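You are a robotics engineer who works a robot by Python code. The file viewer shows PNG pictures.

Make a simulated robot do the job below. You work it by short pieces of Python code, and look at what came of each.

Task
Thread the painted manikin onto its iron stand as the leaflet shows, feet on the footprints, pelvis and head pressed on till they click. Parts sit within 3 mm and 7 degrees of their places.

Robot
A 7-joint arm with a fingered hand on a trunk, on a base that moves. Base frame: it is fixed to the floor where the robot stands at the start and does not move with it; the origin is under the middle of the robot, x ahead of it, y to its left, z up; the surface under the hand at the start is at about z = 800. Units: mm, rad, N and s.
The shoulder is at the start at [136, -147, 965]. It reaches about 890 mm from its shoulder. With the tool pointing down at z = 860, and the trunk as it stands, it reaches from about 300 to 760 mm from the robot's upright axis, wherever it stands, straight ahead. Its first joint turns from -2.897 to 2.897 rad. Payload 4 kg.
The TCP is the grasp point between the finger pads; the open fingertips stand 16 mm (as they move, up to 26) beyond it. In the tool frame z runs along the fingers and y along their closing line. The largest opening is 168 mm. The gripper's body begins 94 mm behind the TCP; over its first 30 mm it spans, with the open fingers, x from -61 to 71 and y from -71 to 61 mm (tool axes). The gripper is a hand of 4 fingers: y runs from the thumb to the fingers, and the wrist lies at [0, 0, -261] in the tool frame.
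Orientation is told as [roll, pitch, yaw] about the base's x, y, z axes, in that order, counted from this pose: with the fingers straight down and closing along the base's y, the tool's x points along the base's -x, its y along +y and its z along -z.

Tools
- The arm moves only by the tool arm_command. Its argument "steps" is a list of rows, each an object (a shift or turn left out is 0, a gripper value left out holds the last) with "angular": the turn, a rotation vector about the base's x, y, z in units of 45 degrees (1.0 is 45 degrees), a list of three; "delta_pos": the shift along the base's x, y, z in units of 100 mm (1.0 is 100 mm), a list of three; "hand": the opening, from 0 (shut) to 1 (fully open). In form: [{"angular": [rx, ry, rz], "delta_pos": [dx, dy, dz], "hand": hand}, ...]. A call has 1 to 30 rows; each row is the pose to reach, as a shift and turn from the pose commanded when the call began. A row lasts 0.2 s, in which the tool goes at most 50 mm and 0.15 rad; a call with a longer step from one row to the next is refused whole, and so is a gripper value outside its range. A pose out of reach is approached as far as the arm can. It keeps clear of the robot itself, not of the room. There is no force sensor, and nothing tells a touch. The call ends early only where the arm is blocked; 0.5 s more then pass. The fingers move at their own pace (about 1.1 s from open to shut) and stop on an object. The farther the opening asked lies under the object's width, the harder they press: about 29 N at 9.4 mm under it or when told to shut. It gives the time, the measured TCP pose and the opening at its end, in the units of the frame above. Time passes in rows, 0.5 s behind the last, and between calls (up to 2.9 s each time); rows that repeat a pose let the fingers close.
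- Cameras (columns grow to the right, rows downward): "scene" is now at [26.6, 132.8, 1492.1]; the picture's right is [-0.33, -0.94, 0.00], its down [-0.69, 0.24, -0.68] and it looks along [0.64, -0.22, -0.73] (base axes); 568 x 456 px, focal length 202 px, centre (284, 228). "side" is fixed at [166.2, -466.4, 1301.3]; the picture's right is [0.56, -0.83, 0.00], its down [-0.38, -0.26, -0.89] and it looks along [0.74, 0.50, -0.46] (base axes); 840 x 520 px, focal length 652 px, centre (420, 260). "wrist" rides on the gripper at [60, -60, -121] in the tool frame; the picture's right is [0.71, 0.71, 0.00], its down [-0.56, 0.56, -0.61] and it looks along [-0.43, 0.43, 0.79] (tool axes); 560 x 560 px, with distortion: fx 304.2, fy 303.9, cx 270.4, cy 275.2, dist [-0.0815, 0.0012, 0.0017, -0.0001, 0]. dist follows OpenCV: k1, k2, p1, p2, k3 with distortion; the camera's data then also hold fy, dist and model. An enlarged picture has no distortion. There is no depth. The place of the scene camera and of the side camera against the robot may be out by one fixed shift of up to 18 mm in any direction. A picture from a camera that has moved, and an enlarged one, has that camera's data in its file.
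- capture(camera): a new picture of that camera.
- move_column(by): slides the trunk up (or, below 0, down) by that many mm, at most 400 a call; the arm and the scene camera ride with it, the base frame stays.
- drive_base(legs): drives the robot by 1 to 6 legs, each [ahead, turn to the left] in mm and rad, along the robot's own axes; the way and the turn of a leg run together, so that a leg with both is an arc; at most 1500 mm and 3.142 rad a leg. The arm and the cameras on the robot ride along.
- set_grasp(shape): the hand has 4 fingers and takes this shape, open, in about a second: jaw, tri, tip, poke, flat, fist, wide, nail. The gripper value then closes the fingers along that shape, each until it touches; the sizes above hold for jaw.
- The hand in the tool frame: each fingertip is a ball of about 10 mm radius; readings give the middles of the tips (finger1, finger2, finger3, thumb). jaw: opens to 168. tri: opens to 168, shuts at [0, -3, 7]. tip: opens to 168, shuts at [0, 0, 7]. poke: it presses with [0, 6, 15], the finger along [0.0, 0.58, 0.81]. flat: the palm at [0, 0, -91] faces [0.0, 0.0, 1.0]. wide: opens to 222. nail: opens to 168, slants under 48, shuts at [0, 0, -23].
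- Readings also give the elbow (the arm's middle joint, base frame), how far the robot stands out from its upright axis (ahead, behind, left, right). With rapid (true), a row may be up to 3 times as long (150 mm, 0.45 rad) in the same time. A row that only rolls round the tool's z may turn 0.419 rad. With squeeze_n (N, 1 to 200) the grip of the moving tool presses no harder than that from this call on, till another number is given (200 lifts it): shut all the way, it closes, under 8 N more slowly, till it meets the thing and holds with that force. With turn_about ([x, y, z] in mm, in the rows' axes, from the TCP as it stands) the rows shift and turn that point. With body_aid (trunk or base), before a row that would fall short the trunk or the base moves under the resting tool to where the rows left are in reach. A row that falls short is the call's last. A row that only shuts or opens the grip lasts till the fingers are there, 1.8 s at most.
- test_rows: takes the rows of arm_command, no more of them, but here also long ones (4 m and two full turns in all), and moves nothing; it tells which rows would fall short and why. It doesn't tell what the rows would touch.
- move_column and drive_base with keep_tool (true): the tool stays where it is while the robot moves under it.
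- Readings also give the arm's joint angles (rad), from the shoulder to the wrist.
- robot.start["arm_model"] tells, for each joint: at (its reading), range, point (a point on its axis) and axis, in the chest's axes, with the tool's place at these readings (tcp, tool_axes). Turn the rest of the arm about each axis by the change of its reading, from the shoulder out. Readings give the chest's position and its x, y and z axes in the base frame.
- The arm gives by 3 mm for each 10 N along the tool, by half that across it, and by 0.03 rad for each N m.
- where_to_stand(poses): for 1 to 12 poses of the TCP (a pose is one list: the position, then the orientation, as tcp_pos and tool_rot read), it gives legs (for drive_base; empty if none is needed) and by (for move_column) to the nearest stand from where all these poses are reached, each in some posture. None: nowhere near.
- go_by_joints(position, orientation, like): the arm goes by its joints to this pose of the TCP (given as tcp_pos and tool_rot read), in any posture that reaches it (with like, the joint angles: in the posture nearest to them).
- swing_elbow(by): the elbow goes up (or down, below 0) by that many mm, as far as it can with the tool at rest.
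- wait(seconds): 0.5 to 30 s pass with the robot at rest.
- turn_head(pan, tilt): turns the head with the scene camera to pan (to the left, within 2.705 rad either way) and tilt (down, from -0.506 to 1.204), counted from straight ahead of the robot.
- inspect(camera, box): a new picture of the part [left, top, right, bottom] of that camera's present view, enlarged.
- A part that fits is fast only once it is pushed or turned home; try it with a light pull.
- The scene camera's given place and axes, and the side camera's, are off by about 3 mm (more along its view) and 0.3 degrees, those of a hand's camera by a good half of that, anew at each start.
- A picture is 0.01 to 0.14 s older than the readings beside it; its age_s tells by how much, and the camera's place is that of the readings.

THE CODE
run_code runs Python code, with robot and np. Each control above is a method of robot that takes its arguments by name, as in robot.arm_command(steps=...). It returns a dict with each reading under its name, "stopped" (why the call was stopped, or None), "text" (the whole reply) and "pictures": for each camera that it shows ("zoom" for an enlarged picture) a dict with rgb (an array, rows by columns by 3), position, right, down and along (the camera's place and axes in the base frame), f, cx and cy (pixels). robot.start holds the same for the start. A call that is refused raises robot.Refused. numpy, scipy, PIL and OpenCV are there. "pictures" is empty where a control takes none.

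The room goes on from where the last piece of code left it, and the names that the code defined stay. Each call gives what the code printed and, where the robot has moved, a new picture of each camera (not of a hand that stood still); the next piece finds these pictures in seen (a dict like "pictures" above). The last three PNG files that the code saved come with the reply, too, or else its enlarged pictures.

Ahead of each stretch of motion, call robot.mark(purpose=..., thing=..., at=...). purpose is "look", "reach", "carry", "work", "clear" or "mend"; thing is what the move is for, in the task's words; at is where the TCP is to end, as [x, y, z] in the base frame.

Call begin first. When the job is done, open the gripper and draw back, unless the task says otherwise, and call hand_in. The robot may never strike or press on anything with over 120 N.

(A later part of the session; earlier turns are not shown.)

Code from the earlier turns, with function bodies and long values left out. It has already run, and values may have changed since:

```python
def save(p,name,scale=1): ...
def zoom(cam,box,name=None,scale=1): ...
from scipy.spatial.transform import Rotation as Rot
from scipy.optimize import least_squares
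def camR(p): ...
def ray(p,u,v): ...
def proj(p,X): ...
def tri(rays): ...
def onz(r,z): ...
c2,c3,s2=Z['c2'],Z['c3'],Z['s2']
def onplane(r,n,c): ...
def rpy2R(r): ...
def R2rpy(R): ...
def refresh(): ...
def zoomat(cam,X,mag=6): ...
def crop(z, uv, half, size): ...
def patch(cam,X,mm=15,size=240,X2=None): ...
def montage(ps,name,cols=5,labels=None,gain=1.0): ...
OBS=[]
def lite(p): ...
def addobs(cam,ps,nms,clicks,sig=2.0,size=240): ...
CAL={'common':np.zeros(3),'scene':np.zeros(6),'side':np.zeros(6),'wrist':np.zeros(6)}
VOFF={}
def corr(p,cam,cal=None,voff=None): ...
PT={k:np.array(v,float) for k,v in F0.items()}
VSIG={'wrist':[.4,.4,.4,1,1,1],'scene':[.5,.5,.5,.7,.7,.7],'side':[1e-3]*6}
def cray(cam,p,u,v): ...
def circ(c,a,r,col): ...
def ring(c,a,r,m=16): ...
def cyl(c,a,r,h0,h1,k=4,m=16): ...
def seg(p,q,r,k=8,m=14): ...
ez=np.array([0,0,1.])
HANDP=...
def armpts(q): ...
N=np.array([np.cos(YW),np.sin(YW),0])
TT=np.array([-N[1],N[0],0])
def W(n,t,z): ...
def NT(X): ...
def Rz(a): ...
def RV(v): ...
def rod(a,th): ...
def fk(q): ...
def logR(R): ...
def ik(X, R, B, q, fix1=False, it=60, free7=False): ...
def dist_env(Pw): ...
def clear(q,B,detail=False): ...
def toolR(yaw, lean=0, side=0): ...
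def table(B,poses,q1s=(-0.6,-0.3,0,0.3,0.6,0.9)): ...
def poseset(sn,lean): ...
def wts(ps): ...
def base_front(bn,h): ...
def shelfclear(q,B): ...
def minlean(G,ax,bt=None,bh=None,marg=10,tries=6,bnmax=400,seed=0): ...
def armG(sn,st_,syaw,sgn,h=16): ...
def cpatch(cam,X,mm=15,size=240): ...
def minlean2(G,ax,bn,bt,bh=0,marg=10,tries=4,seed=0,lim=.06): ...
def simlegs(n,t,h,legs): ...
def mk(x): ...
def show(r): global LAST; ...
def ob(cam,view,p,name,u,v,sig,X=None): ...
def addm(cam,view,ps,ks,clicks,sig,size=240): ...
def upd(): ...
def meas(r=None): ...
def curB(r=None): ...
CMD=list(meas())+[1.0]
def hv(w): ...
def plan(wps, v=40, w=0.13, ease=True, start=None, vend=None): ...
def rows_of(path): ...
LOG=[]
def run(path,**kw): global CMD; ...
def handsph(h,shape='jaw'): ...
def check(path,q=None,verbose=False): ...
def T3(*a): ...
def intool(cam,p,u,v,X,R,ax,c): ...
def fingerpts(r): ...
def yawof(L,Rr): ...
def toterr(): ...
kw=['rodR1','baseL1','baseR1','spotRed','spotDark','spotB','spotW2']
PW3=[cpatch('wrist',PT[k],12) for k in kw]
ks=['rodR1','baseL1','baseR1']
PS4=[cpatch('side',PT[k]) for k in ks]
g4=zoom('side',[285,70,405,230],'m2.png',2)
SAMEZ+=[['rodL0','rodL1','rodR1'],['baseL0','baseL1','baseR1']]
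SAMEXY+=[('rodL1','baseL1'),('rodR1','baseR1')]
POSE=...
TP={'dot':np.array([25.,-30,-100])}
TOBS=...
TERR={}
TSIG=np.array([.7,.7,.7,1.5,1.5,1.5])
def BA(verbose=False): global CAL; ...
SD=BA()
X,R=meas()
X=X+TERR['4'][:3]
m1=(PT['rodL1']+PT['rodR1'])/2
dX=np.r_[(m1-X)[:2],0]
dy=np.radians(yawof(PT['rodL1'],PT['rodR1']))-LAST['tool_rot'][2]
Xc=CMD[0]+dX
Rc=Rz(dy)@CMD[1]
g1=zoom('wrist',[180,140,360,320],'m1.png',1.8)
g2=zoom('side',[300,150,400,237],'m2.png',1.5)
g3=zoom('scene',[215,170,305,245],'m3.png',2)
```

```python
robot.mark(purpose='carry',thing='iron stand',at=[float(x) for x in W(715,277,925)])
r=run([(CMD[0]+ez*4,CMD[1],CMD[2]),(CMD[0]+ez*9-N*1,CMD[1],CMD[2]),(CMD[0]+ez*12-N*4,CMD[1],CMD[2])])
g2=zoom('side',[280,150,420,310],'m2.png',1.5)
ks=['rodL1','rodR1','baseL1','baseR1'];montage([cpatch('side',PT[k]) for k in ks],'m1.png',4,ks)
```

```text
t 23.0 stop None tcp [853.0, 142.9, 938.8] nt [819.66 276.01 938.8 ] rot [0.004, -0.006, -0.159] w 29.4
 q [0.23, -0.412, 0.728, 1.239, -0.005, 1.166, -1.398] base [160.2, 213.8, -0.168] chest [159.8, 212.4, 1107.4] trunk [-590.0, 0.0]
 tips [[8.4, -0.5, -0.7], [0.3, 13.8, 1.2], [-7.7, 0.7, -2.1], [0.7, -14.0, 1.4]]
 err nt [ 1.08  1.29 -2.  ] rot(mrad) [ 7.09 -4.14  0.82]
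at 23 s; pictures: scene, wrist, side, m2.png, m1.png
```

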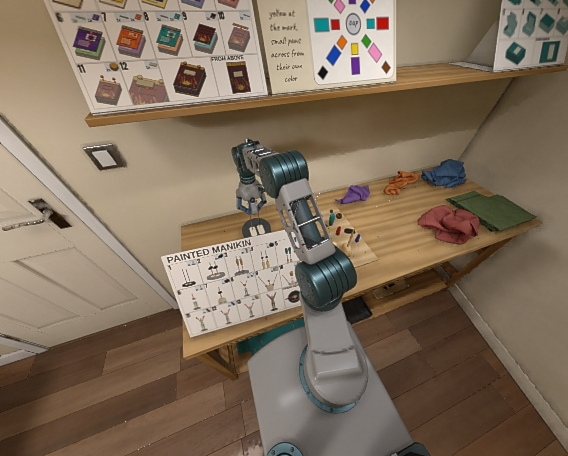

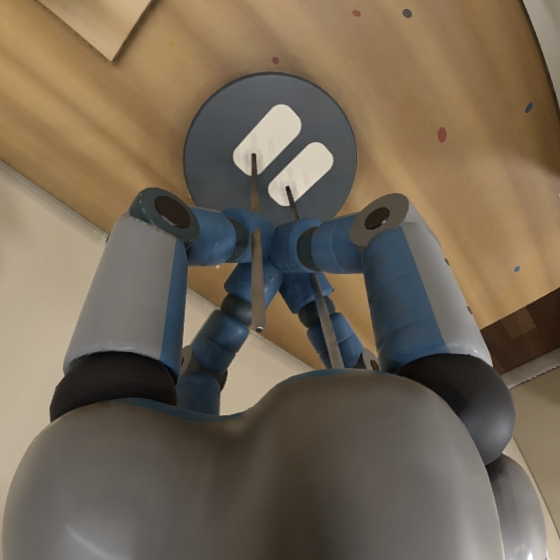

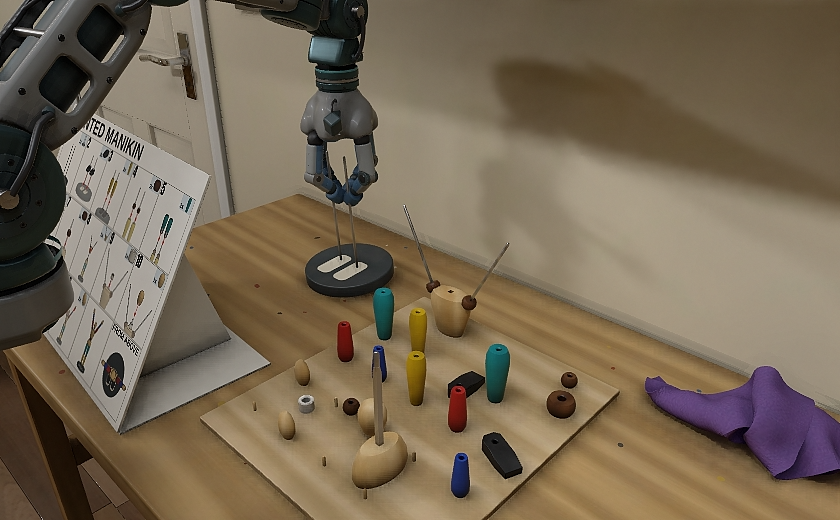

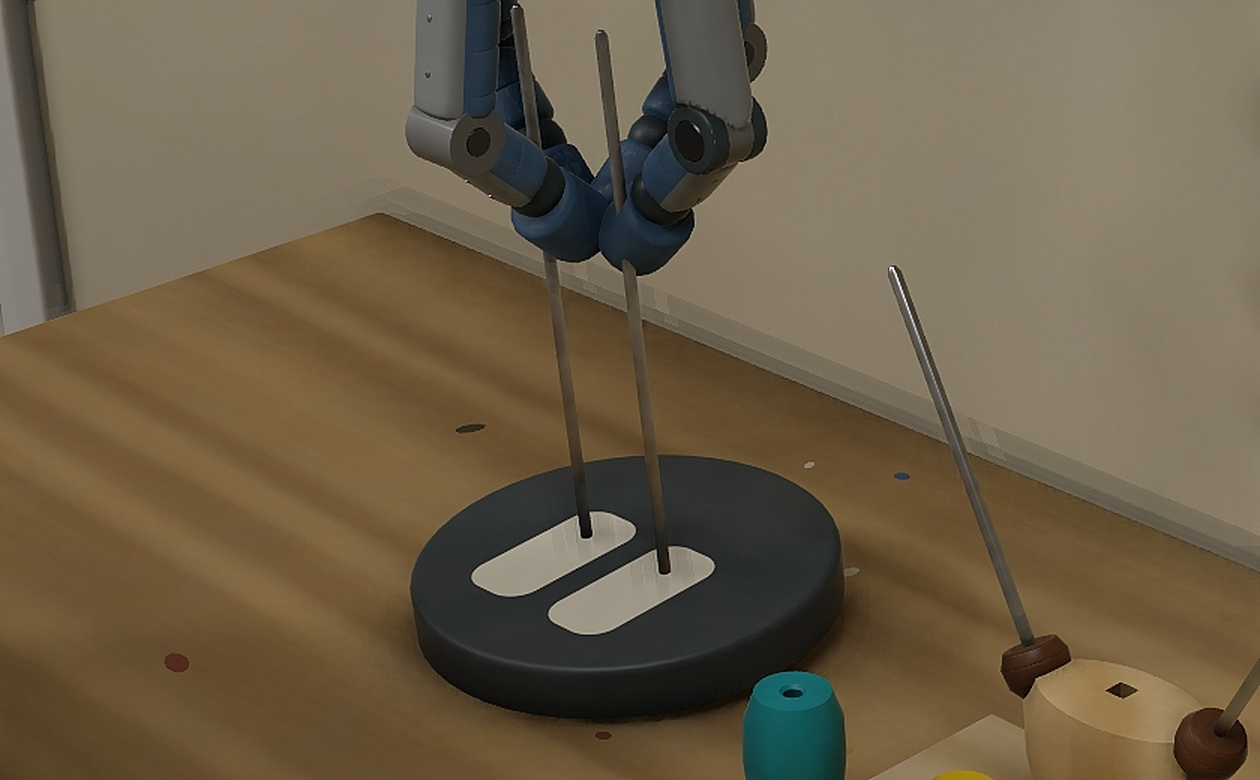

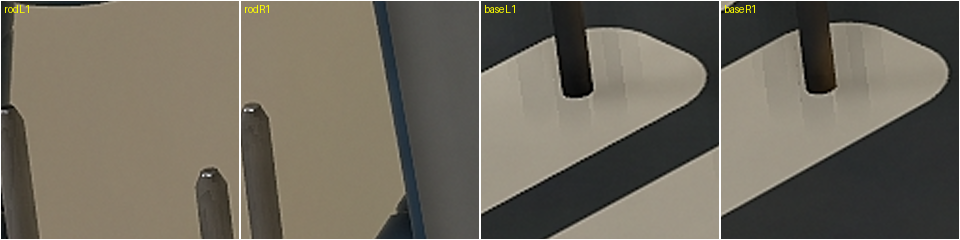

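```python
robot.mark(purpose='mend',thing='iron stand',at=[float(x) for x in W(830,275,945)])
X0_,R0_=CMD[0].copy(),CMD[1].copy()
r=run([(X0_+N*4,R0_,CMD[2]),(X0_+N*8-ez*1,R0_,CMD[2]),(X0_+N*11-ez*1,R0_,CMD[2]),(X0_+N*13,R0_,CMD[2]),(X0_+N*13+ez*2,R0_,hv(60)),(X0_+N*12+ez*10,R0_,hv(90)),(X0_+N*12+ez*22,R0_,hv(105))])
ks=['rodL1','rodR1','baseL1','baseR1'];PS=[cpatch('side',PT[k]) for k in ks];PW=[cpatch('wrist',PT[k]) for k in ks];PC=[cpatch('scene',PT[k]) for k in ks];montage(PS+PW+PC,'m1.png',4,ks*3)
g1=zoom('wrist',[150,50,400,300],'m2.png',2)
```

```text
t 25.0 stop None tcp [860.8, 140.5, 961.9] nt [827.74 274.87 961.9 ] rot [0.002, -0.001, -0.16] w 103.9
 q [0.204, -0.374, 0.74, 1.14, -0.007, 1.262, -1.405] base [160.1, 213.8, -0.168] chest [159.1, 213.2, 1106.2] trunk [-590.0, 0.0]
 tips [[61.3, 0.3, 6.7], [0.0, 60.5, 7.1], [-61.4, 0.3, 6.7], [-0.3, -62.0, 7.0]]
 err nt [-2.84  0.16 -0.9 ] rot(mrad) [ 5.09  0.86 -0.2 ]
at 25 s; pictures: scene, wrist, side, m1.png, m2.png
```

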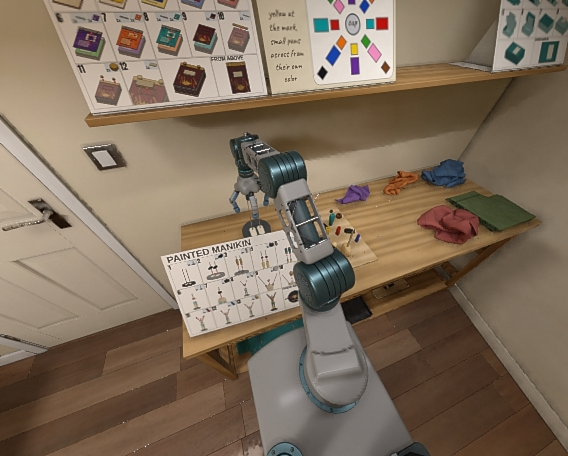

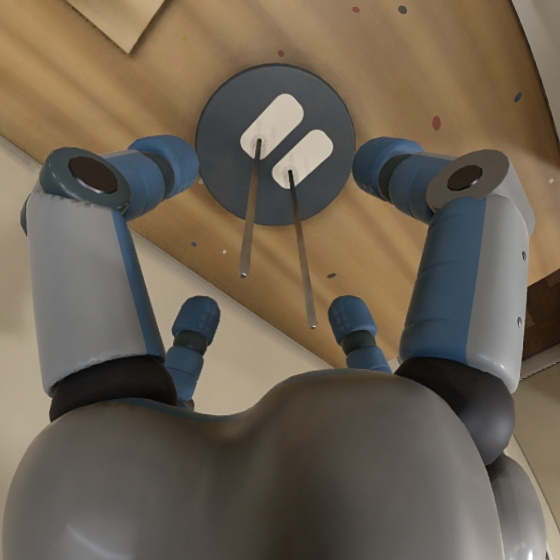

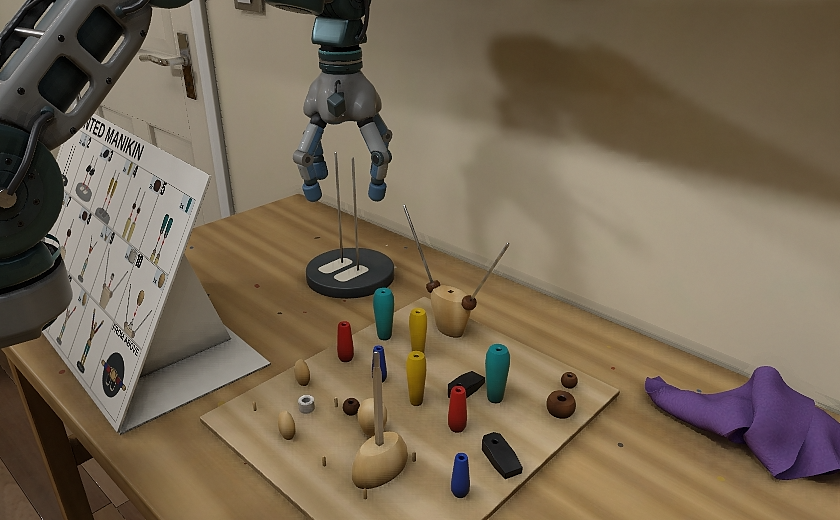

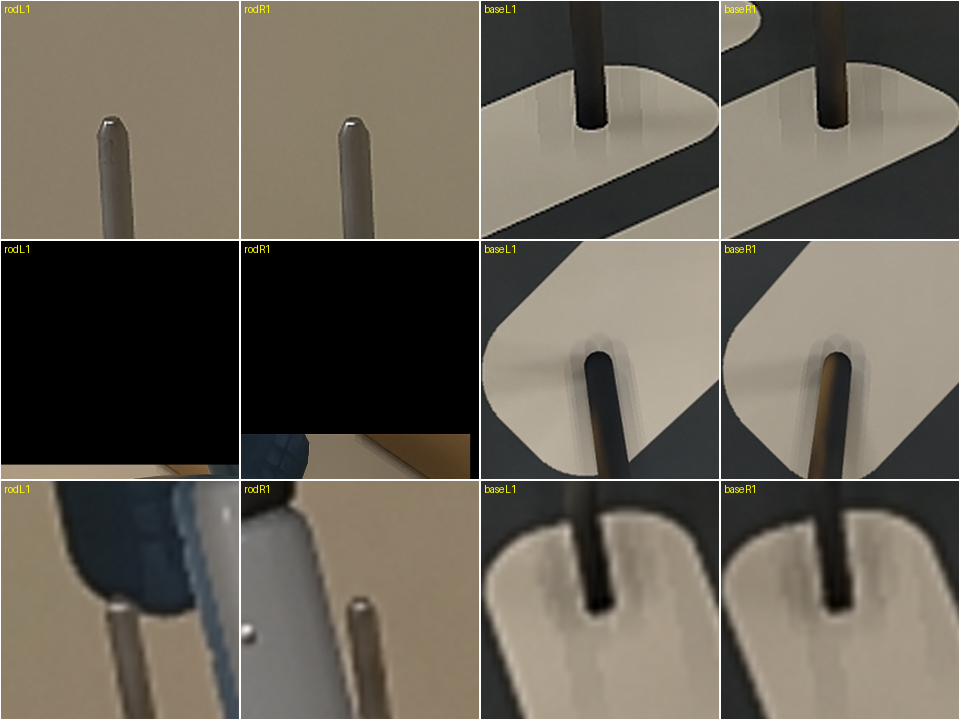

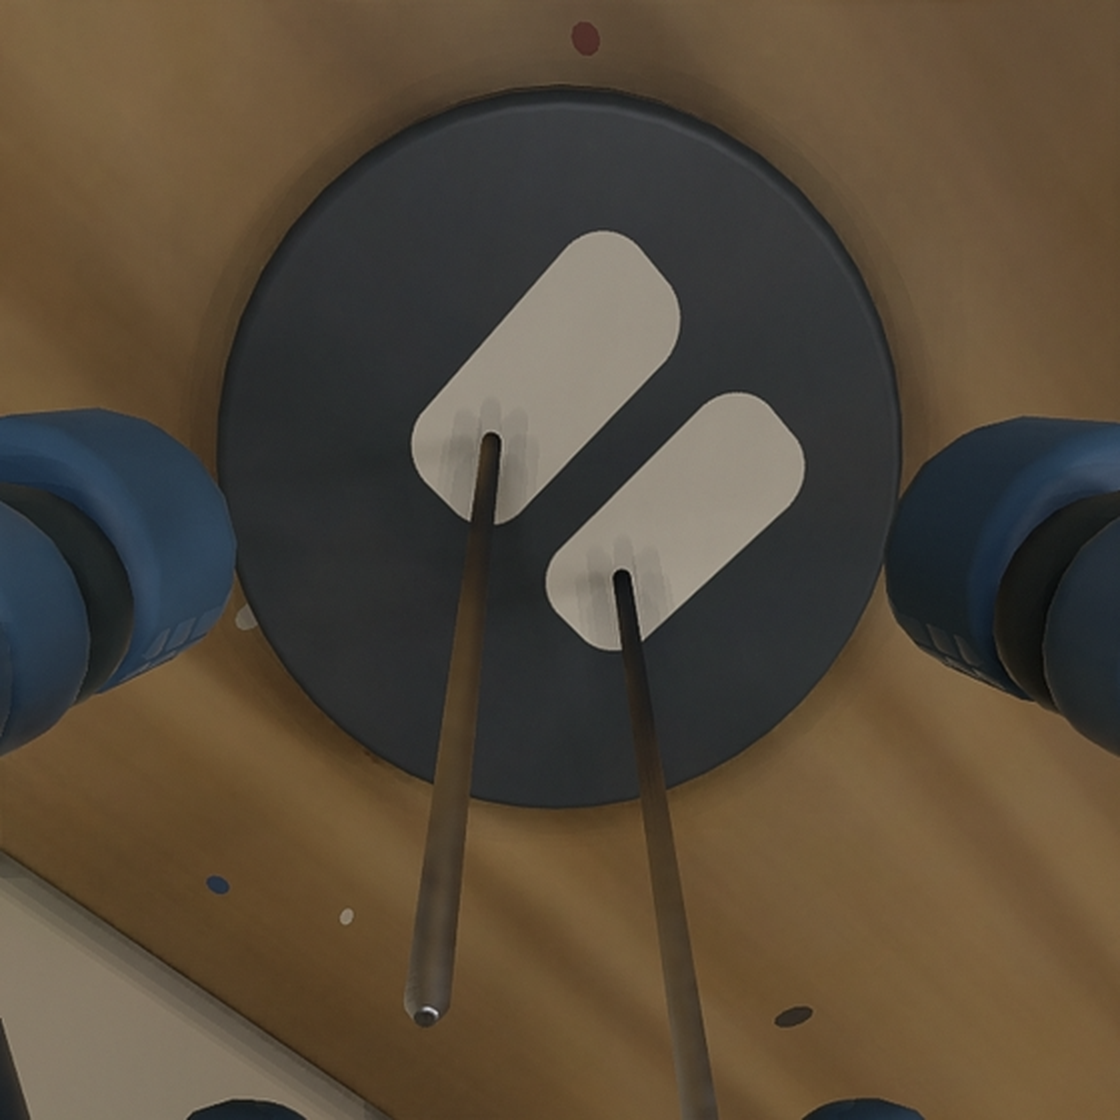

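```python
def run(path,**kw):
    global CMD
    for i in range(0,len(path),30):
        part=path[i:i+30]
        r=robot.arm_command(steps=rows_of(part),**kw);LOG.append(r)
        if r['stopped']:
            show(r);CMD=list(meas(r))+[part[-1][2]];print('STOPPED',r['text'][-400:]);break
        CMD=[part[-1][0].copy(),part[-1][1].copy(),part[-1][2]]
    else: show(r)
    X,R=meas(r);print(' err nt',NT(X-CMD[0]),'rot(mrad)',1e3*NT(logR(R@CMD[1].T)))
    refresh();return r
refresh()
rimtop=[(560,807),(400,770),(720,768),(290,680),(830,680),(219,450),(901,460),(300,222),(815,220)]
P2=NT([onz(cray('wrist',g1,u/2,v/2),815.5) for u,v in rimtop])[:,:2]
s=least_squares(lambda x:np.linalg.norm(P2-x[:2],axis=1)-x[2],[820,273,68]);print('disc',s.x,s.fun)
print(NT(onz(cray('wrist',g1,491/2,442/2),817.3)),NT(onz(cray('wrist',g1,622/2,578/2),817.3)))
DC=s.x.copy()
def standpts(cn,ct,yaw=0):
    return np.array([[cn,ct+s*19,z] for s in(1,-1) for z in np.arange(817,1001,4)])
def hand_all(X,R,h):
    S=handsph(h)@R.T+X;return S,np.vstack([HANDP,[[0,0,-91]],ring(np.array([0,0,-91.]),ez,25)])@R.T+X
def rodclear(path,cn,ct):
    RP=standpts(cn,ct);out=[]
    for X,R,h in path:
        S,Bd=hand_all(X,R,h);S=NT(S);Bd=NT(Bd)
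        out.append((np.linalg.norm(S[:,None]-RP[None],axis=2).min()-12.5-2,np.linalg.norm(Bd[:,None]-RP[None],axis=2).min()-2,990-S[:,0].max()-12,S[:,2].min()-10))
    return np.array(out)
rr=58;hh=(rr-10)/84;lean=13
Rp=toolR(-9.1+45,lean)
tips=np.array([[rr,0,7],[0,rr,7],[-rr,0,7],[0,-rr,7]])@Rp.T;tn=NT(tips);print(tn)
near=tn[np.argsort(tn[:,0])[:2]]
dn=np.sqrt((DC[2]+10)**2-near[0,1]**2)
Xp=W(DC[0]+dn-near[0,0]+5,DC[1],799+13-near[0,2]);print('push pose',NT(Xp))
path=plan([(W(835,274,975),toolR(-9.1+30,1),hv(104)),(W(865,274,976),toolR(-9.1+45,5),hv(104)),(W(905,274,960),toolR(-9.1+45,10),hv(100)),(W(NT(Xp)[0],DC[1],900),Rp,hh),(Xp,Rp,hh)],v=25)
check(path,verbose=True);print(rodclear(path,820,273.5))
```

```text
disc [821.8  274.26  69.38] [-1.12 -0.26 -0.02  0.65  1.39 -0.1  -0.18  0.33 -0.68]
[821.51 254.59 817.3 ] [821.46 292.72 817.3 ]
[[-38.39 -41.01 -16.05]
 [-38.39  41.01 -16.05]
 [ 41.54  41.01   2.41]
 [ 41.54 -41.01   2.41]]
push pose [933.15 274.26 828.05]
[830.64 274.58 965.03] [ 0.2  -0.37  0.75  1.1   0.01  1.28 -1.49] (64, 'j5', 80, 'l1', np.float64(0.0))
[831.15 274.33 969.02] [ 0.21 -0.39  0.75  1.09  0.01  1.29 -1.61] (61, 'j5', 81, 'l1', np.float64(0.1))
[832.21 274.13 972.22] [ 0.23 -0.4   0.76  1.08  0.01  1.3  -1.74] (60, 'j5', 81, 'l1', np.float64(0.1))
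[833.84 274.02 974.36] [ 0.24 -0.42  0.76  1.07  0.01  1.3  -1.87] (58, 'j5', 81, 'l1', np.float64(0.1))
[837.33 274.   975.29] [ 0.25 -0.43  0.77  1.05  0.01  1.3  -2.  ] (58, 'j5', 82, 'l1', np.float64(0.1))
[848.26 274.   975.77] [ 0.25 -0.43  0.79  1.01  0.03  1.3  -2.14] (59, 'j5', 82, 'l1', np.float64(0.0))
[870.23 274.   975.46] [ 0.23 -0.41  0.84  0.93  0.06  1.28 -2.25] (62, 'j5', 81, 'l1', np.float64(0.0))
[893.64 274.   967.14] [ 0.21 -0.38  0.89  0.86  0.07  1.24 -2.27] (72, 'j5', 81, 'l1', np.float64(0.0))
[912.84 274.03 951.65] [ 0.19 -0.36  0.96  0.81  0.08  1.19 -2.28] (89, 'j5', 80, 'l1', np.float64(0.0))
[925.6  274.15 930.31] [ 0.18 -0.34  1.02  0.78  0.07  1.14 -2.28] (108, 'j5', 75, 'up', np.float64(0.0))
[932.71 274.25 906.52] [ 0.18 -0.34  1.07  0.77  0.07  1.08 -2.28] (129, 'j5', 65, 'up', np.float64(0.0))
[933.15 274.26 881.62] [ 0.19 -0.35  1.11  0.79  0.06  1.03 -2.27] (146, 'fore', 58, 'up', np.float64(0.0))
[933.15 274.26 856.7 ] [ 0.19 -0.35  1.15  0.79  0.06  0.97 -2.26] (163, 'fore', 50, 'up', np.float64(0.0))
[933.15 274.26 836.77] [ 0.19 -0.35  1.19  0.79  0.05  0.94 -2.26] (176, 'fore', 43, 'up', np.float64(0.0))
[933.15 274.26 828.05] [ 0.19 -0.35  1.2   0.79  0.05  0.92 -2.26] (182, 'fore', 40, 'up', np.float64(0.1))
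rows 15 min shelf (58, 'j5') min leaflet (40, 'up') max ik err 0.1 q end [ 0.19 -0.35  1.2   0.79  0.05  0.92 -2.26]
[[ 30.21  57.11  69.53 948.33]
 [ 28.4   61.12  70.47 952.29]
 [ 26.68  64.16  72.23 955.27]
 [ 25.07  66.19  74.72 957.12]
 [ 22.71  66.91  76.71 957.58]
 [ 13.4   66.88  73.09 956.98]
 [ 10.86  63.64  57.95 954.65]
 [ 22.    53.58  37.72 944.26]
 [ 30.19  44.05  21.04 927.34]
 [ 38.73  32.45   9.87 905.19]
 [ 44.41  29.78   3.63 880.99]
 [ 44.78  29.01   3.25 856.06]
 [ 44.78  29.04   3.25 831.14]
 [ 44.78  29.03   3.25 811.21]
 [ 44.77  29.06   3.25 802.49]]
at 25 s; pictures: none, as the robot has not moved
```

```python
rr=45;hh=(rr-10)/84;lean=12
Rp=toolR(-9.1+45,lean)
tn=NT(np.array([[rr,0,7],[0,rr,7],[-rr,0,7],[0,-rr,7]])@Rp.T);near=tn[np.argsort(tn[:,0])[:2]]
dn=np.sqrt((DC[2]+10)**2-near[0,1]**2)
Xp=W(DC[0]+dn-near[0,0]+6,DC[1],799+14.5-near[0,2]);print('push pose',NT(Xp))
path=plan([(W(835,274,975),toolR(-9.1+30,1),hv(104)),(W(865,274,977),toolR(-9.1+45,5),hv(104)),(W(905,274,960),toolR(-9.1+45,10),hv(86)),(W(NT(Xp)[0],DC[1],900),Rp,hh),(Xp+ez*1.5+N*1,Rp,hh)],v=25)
def safe(path,sh=14,lf=15):
    B=curB();q=np.array(LAST['joint angles']);ms=ml=999;me=0
    for X,R,h in path:
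        q,e=ik(X,R,B,q);c=clear(q,B);fs=dist_env(handsph(h)@R.T+X);ms=min(ms,c[0]);ml=min(ml,c[2],fs[1]-13);me=max(me,e)
    print('rows %d shelf %d leaflet %d ikerr %.1f'%(len(path),ms,ml,me),'q',q)
    assert ms>=sh and ml>=lf and me<3,'unsafe'
    return q
safe(path);rc=rodclear(path,821.5,273.6);print(rc.min(0));assert rc[:,0].min()>8 and rc[:,1].min()>12 and rc[:,2].min()>9
robot.mark(purpose='reach',thing='iron stand',at=[float(x) for x in Xp])
r=run(path)
X,R=meas();print(NT(np.array(r['fingertips'])@R.T+X))
g2=zoom('side',[290,150,470,320],'m2.png',1.5);g1=zoom('wrist',[130,60,420,350],'m1.png',1.6)
```

```text
push pose [930.19 274.26 826.96]
rows 15 shelf 58 leaflet 38 ikerr 0.1 q [ 0.18 -0.33  1.21  0.76  0.05  0.95 -2.26]
[ 10.3   26.8    7.15 805.49]
Traceback (most recent call last):
  File "code44", line 15, in <module>
    safe(path);rc=rodclear(path,821.5,273.6);print(rc.min(0));assert rc[:,0].min()>8 and rc[:,1].min()>12 and rc[:,2].min()>9
                                                                     ^^^^^^^^^^^^^^^^^^^^^^^^^^^^^^^^^^^^^^^^^^^^^^^^^^^^^^^^
AssertionError
at 25 s; pictures: none, as the robot has not moved
```

```python
rr=38;hh=(rr-10)/84;lean=12
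Rp=toolR(-9.1+45,lean)
tn=NT(np.array([[rr,0,7],[0,rr,7],[-rr,0,7],[0,-rr,7]])@Rp.T);near=tn[np.argsort(tn[:,0])[:2]]
dn=np.sqrt((DC[2]+10)**2-near[0,1]**2)
Xp=W(DC[0]+dn-near[0,0]+6,DC[1],799+14.5-near[0,2]);print('push pose',NT(Xp))
path=plan([(W(835,274,975),toolR(-9.1+30,1),hv(104)),(W(865,274,977),toolR(-9.1+45,5),hv(104)),(W(903,274,960),toolR(-9.1+45,10),hv(76)),(W(NT(Xp)[0]-4,DC[1],900),Rp,hh),(Xp+ez*1.5,Rp,hh)],v=25)
safe(path);rc=rodclear(path,821.5,273.6);print(rc.min(0));assert rc[:,0].min()>8 and rc[:,1].min()>12 and rc[:,2].min()>9
robot.mark(purpose='reach',thing='iron stand',at=[float(x) for x in Xp])
r=run(path)
X,R=meas();print(NT(np.array(r['fingertips'])@R.T+X))
g2=zoom('side',[290,150,470,320],'m2.png',1.5);g1=zoom('wrist',[130,60,420,350],'m1.png',1.6)
```

```text
push pose [927.32 274.26 825.93]
rows 15 shelf 58 leaflet 41 ikerr 0.1 q [ 0.19 -0.35  1.19  0.81  0.05  0.93 -2.25]
[ 10.07  20.8   13.19 805.49]
t 28.4 stop None tcp [957.9, 124.6, 827.7] nt [926.14 274.53 827.7 ] rot [-0.144, -0.148, 0.635] w 56.3
 q [0.176, -0.328, 1.18, 0.836, 0.044, 0.922, -2.25] base [160.2, 213.8, -0.168] chest [159.0, 213.2, 1106.2] trunk [-590.0, 0.0]
 tips [[37.0, -1.0, 6.7], [-0.1, 37.6, 6.0], [-37.6, 0.3, 6.4], [0.2, -37.0, 6.9]]
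 err nt [-1.18  0.27  0.27] rot(mrad) [ 3.91  3.35 -1.86]
[[902.54 247.75 815.83]
 [901.46 301.28 816.51]
 [953.31 301.28 826.94]
 [952.97 248.18 826.17]]
at 28 s; pictures: scene, wrist, side, m2.png, m1.png
```

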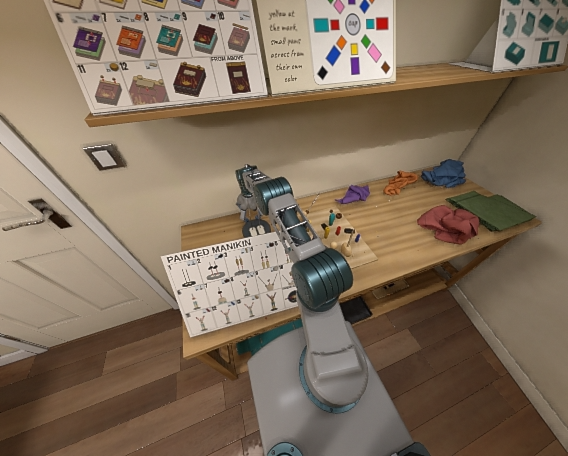

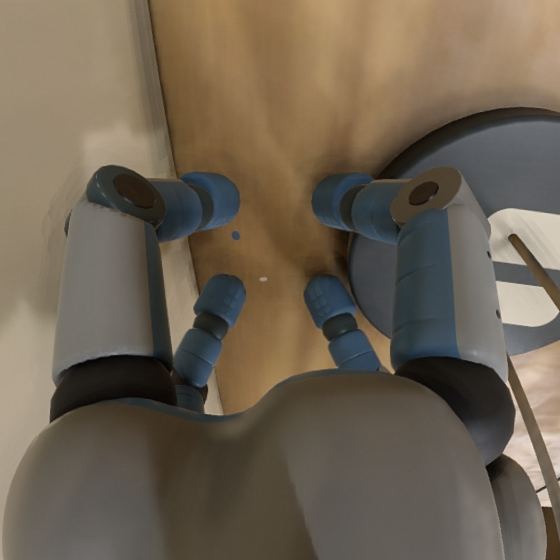

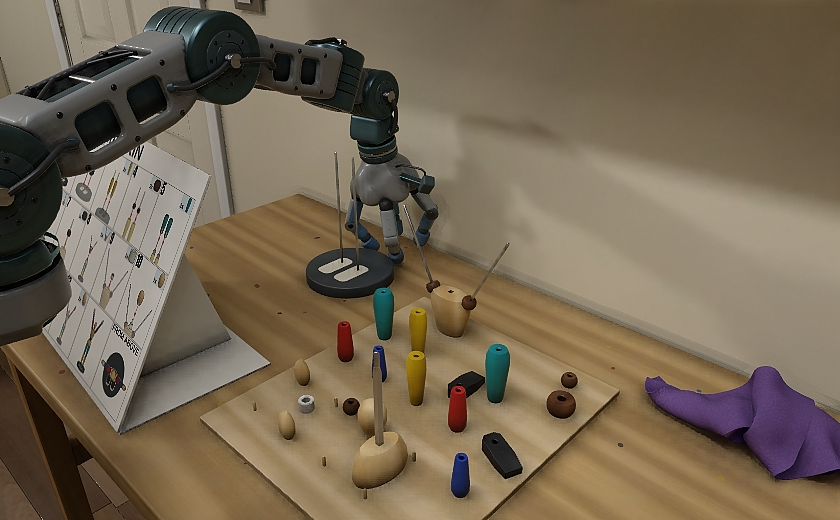

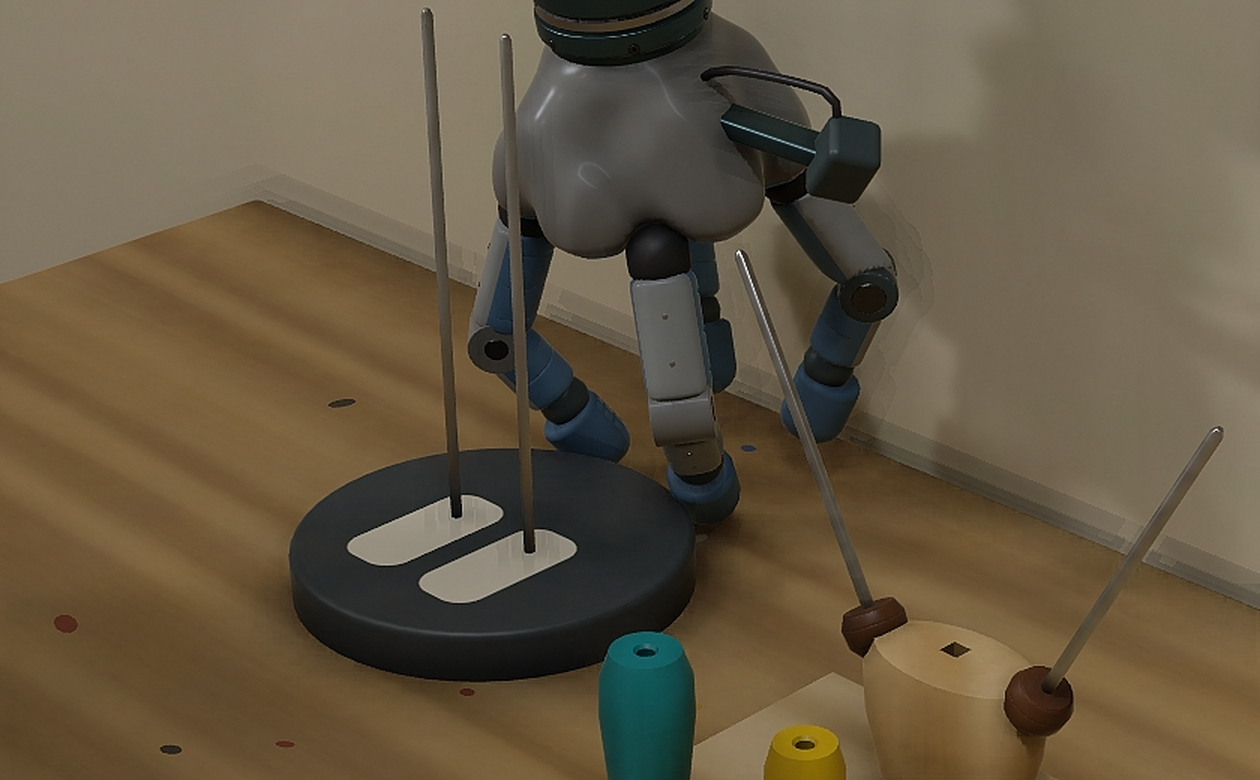

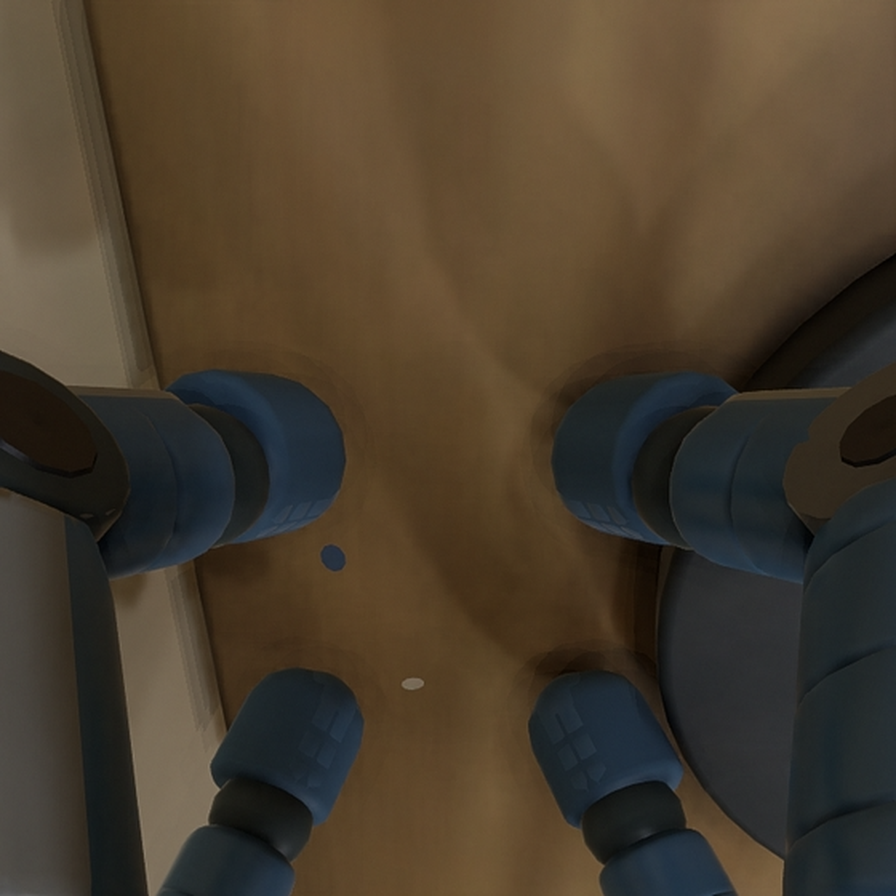

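```python
X0_,R0_,h_=CMD[0].copy(),CMD[1].copy(),CMD[2]
path=[(X0_-N*1-ez*4,R0_,h_)]+[(X0_-N*d-ez*4.5+TT*d*0.025,R0_,h_) for d in (6,14,24,35,46,56,62)]
safe(path)
robot.mark(purpose='carry',thing='iron stand',at=[float(x) for x in X0_-N*111-ez*4.5])
r=run(path)
X,R=meas();print(NT(np.array(r['fingertips'])@R.T+X))
g2=zoom('side',[255,150,435,320],'m2.png',1.5)
```

```text
rows 8 shelf 162 leaflet 42 ikerr 0.1 q [ 0.32 -0.54  0.95  1.29  0.06  0.69 -2.19]
t 30.5 stop None tcp [902.9, 134.5, 824.3] nt [870.26 275.61 824.3 ] rot [-0.154, -0.153, 0.638] w 56.1
 q [0.361, -0.592, 0.963, 1.262, 0.058, 0.702, -2.178] base [160.2, 213.8, -0.168] chest [160.2, 213.0, 1104.5] trunk [-590.0, 0.0]
 tips [[36.8, 0.0, 5.9], [0.1, 36.1, 6.1], [-37.6, 0.3, 6.4], [-0.5, -38.0, 7.0]]
 err nt [ 4.94 -0.2   1.37] rot(mrad) [ 0.57 -7.21 -0.34]
[[846.11 249.6  812.93]
 [846.58 301.08 812.85]
 [897.41 302.4  823.73]
 [898.35 249.08 823.3 ]]
at 31 s; pictures: scene, wrist, side, m2.png
```

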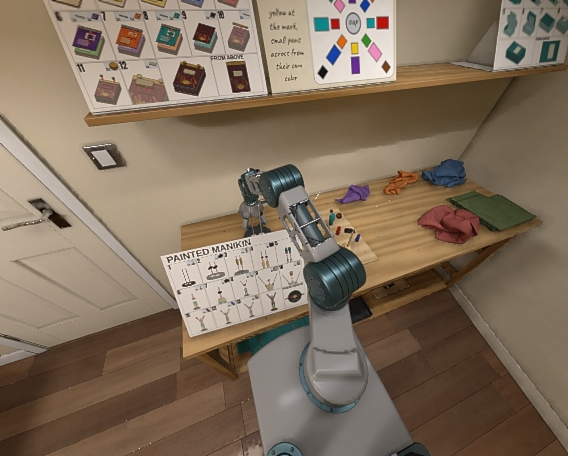

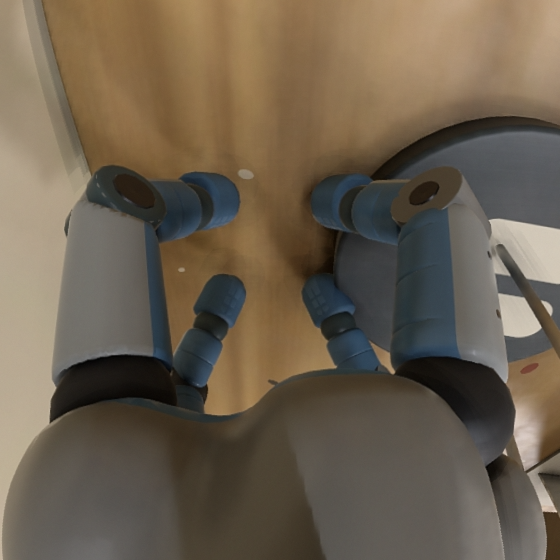

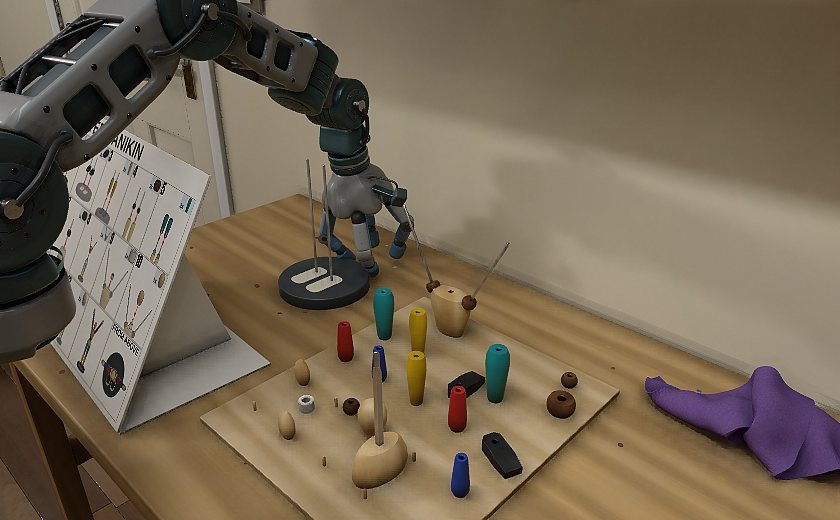

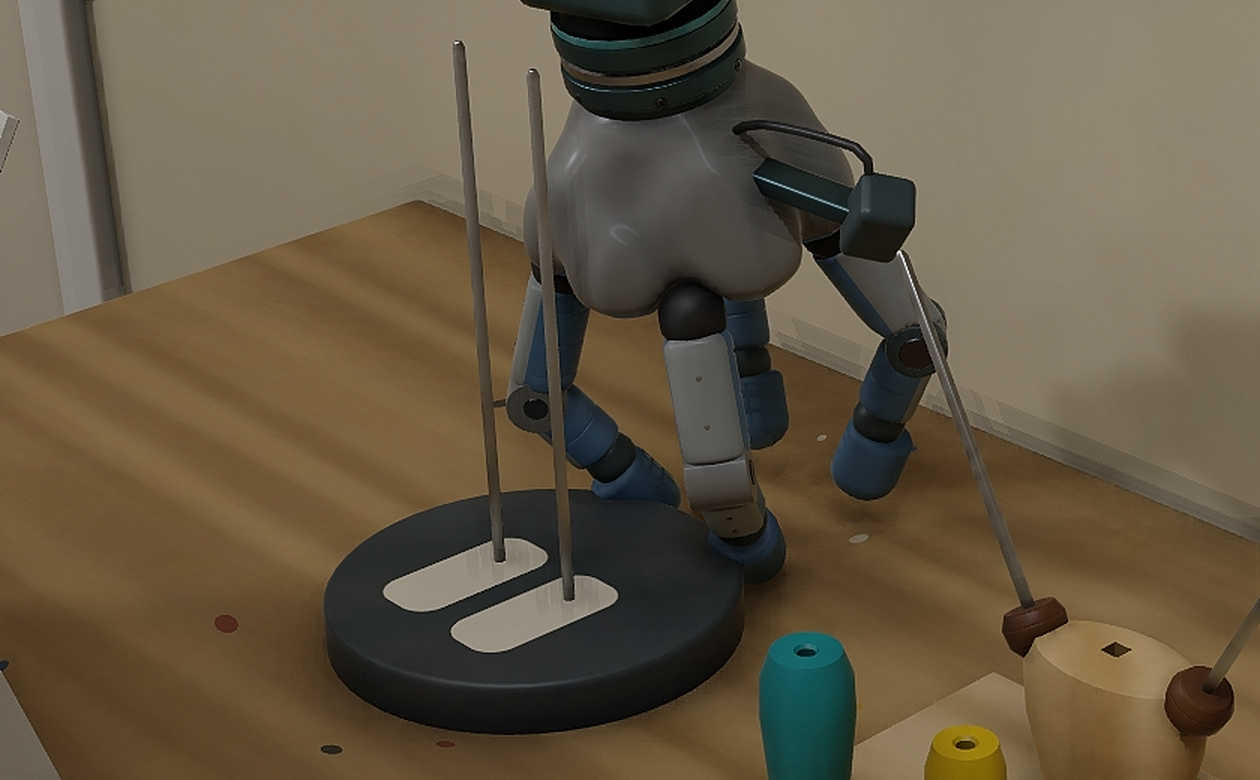

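```python
a=onz(cray('side',g2,499/1.5,558/1.5),817.3);b=onz(cray('side',g2,569/1.5,597/1.5),817.3);m=NT((a+b)/2);print(m,yawof(a,b))
dn_=m[0]-714.5;dt_=277.5-m[1]
X0_,R0_,h_=CMD[0].copy(),CMD[1].copy(),CMD[2]
path=[(X0_+(-N*dn_+TT*dt_)*s-ez*0.5,R0_,h_) for s in (.1,.28,.48,.68,.85,.95,1.0)]
safe(path);assert 40<dn_<70 and abs(dt_)<6
r=run(path)
g2=zoom('side',[225,150,405,320],'m2.png',1.5)
```

```text
[770.98 278.68 817.3 ] -11.158190974826834
rows 7 shelf 163 leaflet 85 ikerr 0.1 q [ 0.46 -0.75  0.81  1.57  0.07  0.56 -2.12]
t 32.5 stop None tcp [847.4, 141.9, 824.5] nt [814.29 274.14 824.5 ] rot [-0.153, -0.158, 0.632] w 55.9
 q [0.45, -0.737, 0.806, 1.567, 0.066, 0.555, -2.115] base [160.2, 213.8, -0.168] chest [160.4, 213.1, 1104.5] trunk [-590.0, 0.0]
 tips [[38.0, 0.5, 7.2], [-0.3, 37.0, 5.5], [-37.6, 0.3, 6.4], [-0.5, -38.0, 7.0]]
 err nt [ 5.45 -0.5   2.07] rot(mrad) [  4.8  -10.02  -6.2 ]
at 32 s; pictures: scene, wrist, side, m2.png
```

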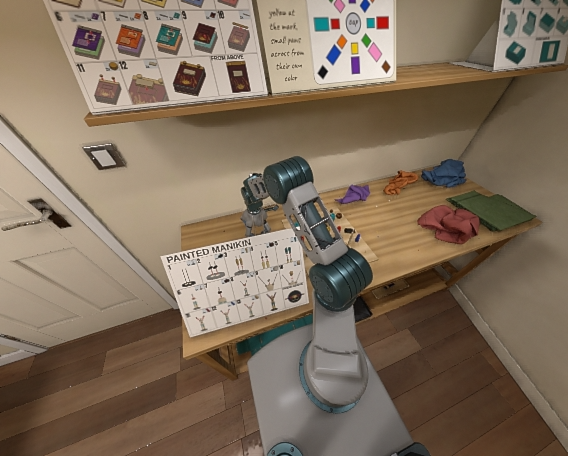

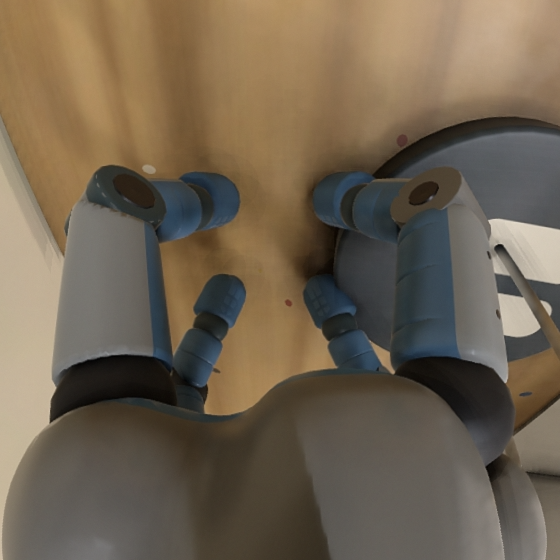

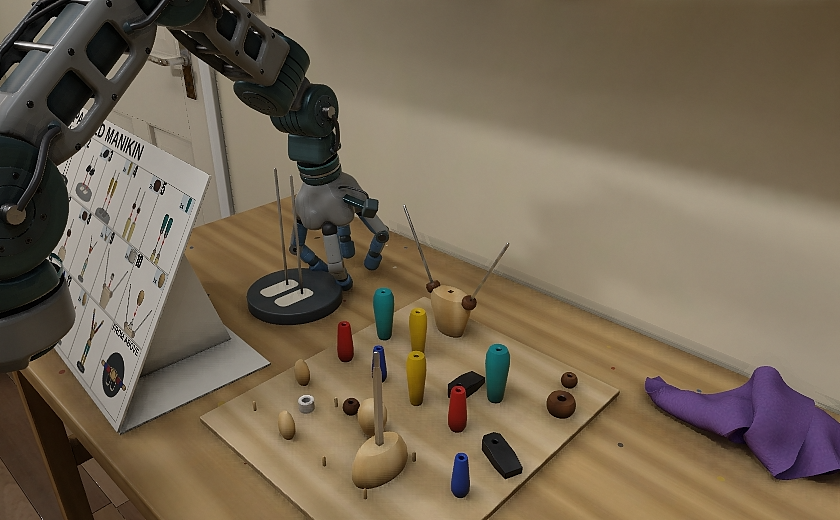

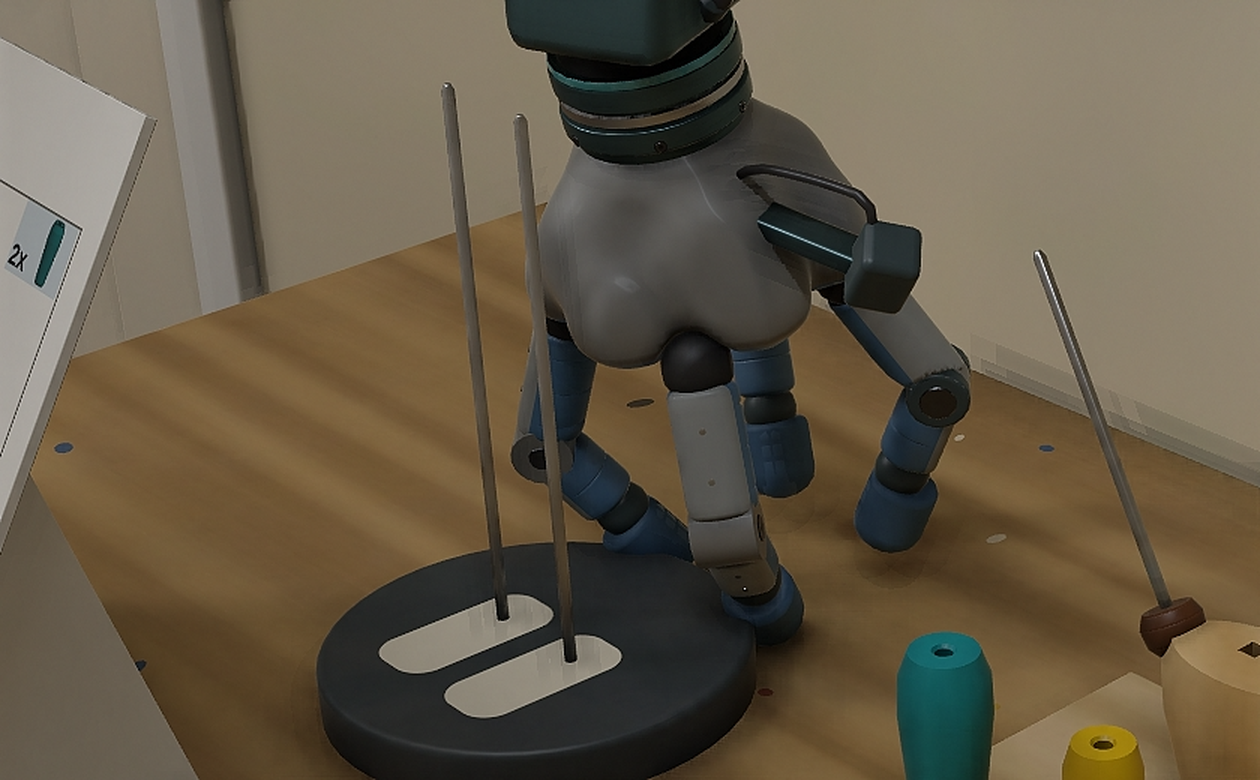

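```python
a=onz(cray('side',g2,502/1.5,617/1.5),817.3);b=onz(cray('side',g2,570/1.5,659/1.5),817.3);print(NT((a+b)/2),yawof(a,b),np.linalg.norm((a+b-PT['baseL0']-PT['baseR0'])/2))
PT['baseL']=a;PT['baseR']=b;PT['rodL']=np.r_[a[:2],1000];PT['rodR']=np.r_[b[:2],1000]
FP=[cpatch('side',PT['footR']+[0,-12,-8],34,600),cpatch('side',PT['footL']+[12,0,-8],34,600)]
montage(FP,'m1.png',2,gain=2.0)
FQ=[cpatch('scene',PT['footR']+[0,-12,-8],40,600),cpatch('scene',PT['footL']+[12,0,-8],40,600)]
montage(FQ,'m2.png',2,gain=2.0)
```

```text
[714.8  278.72 817.3 ] -11.593492516267318 45.29787342963775
at 32 s; pictures: m1.png, m2.png
```

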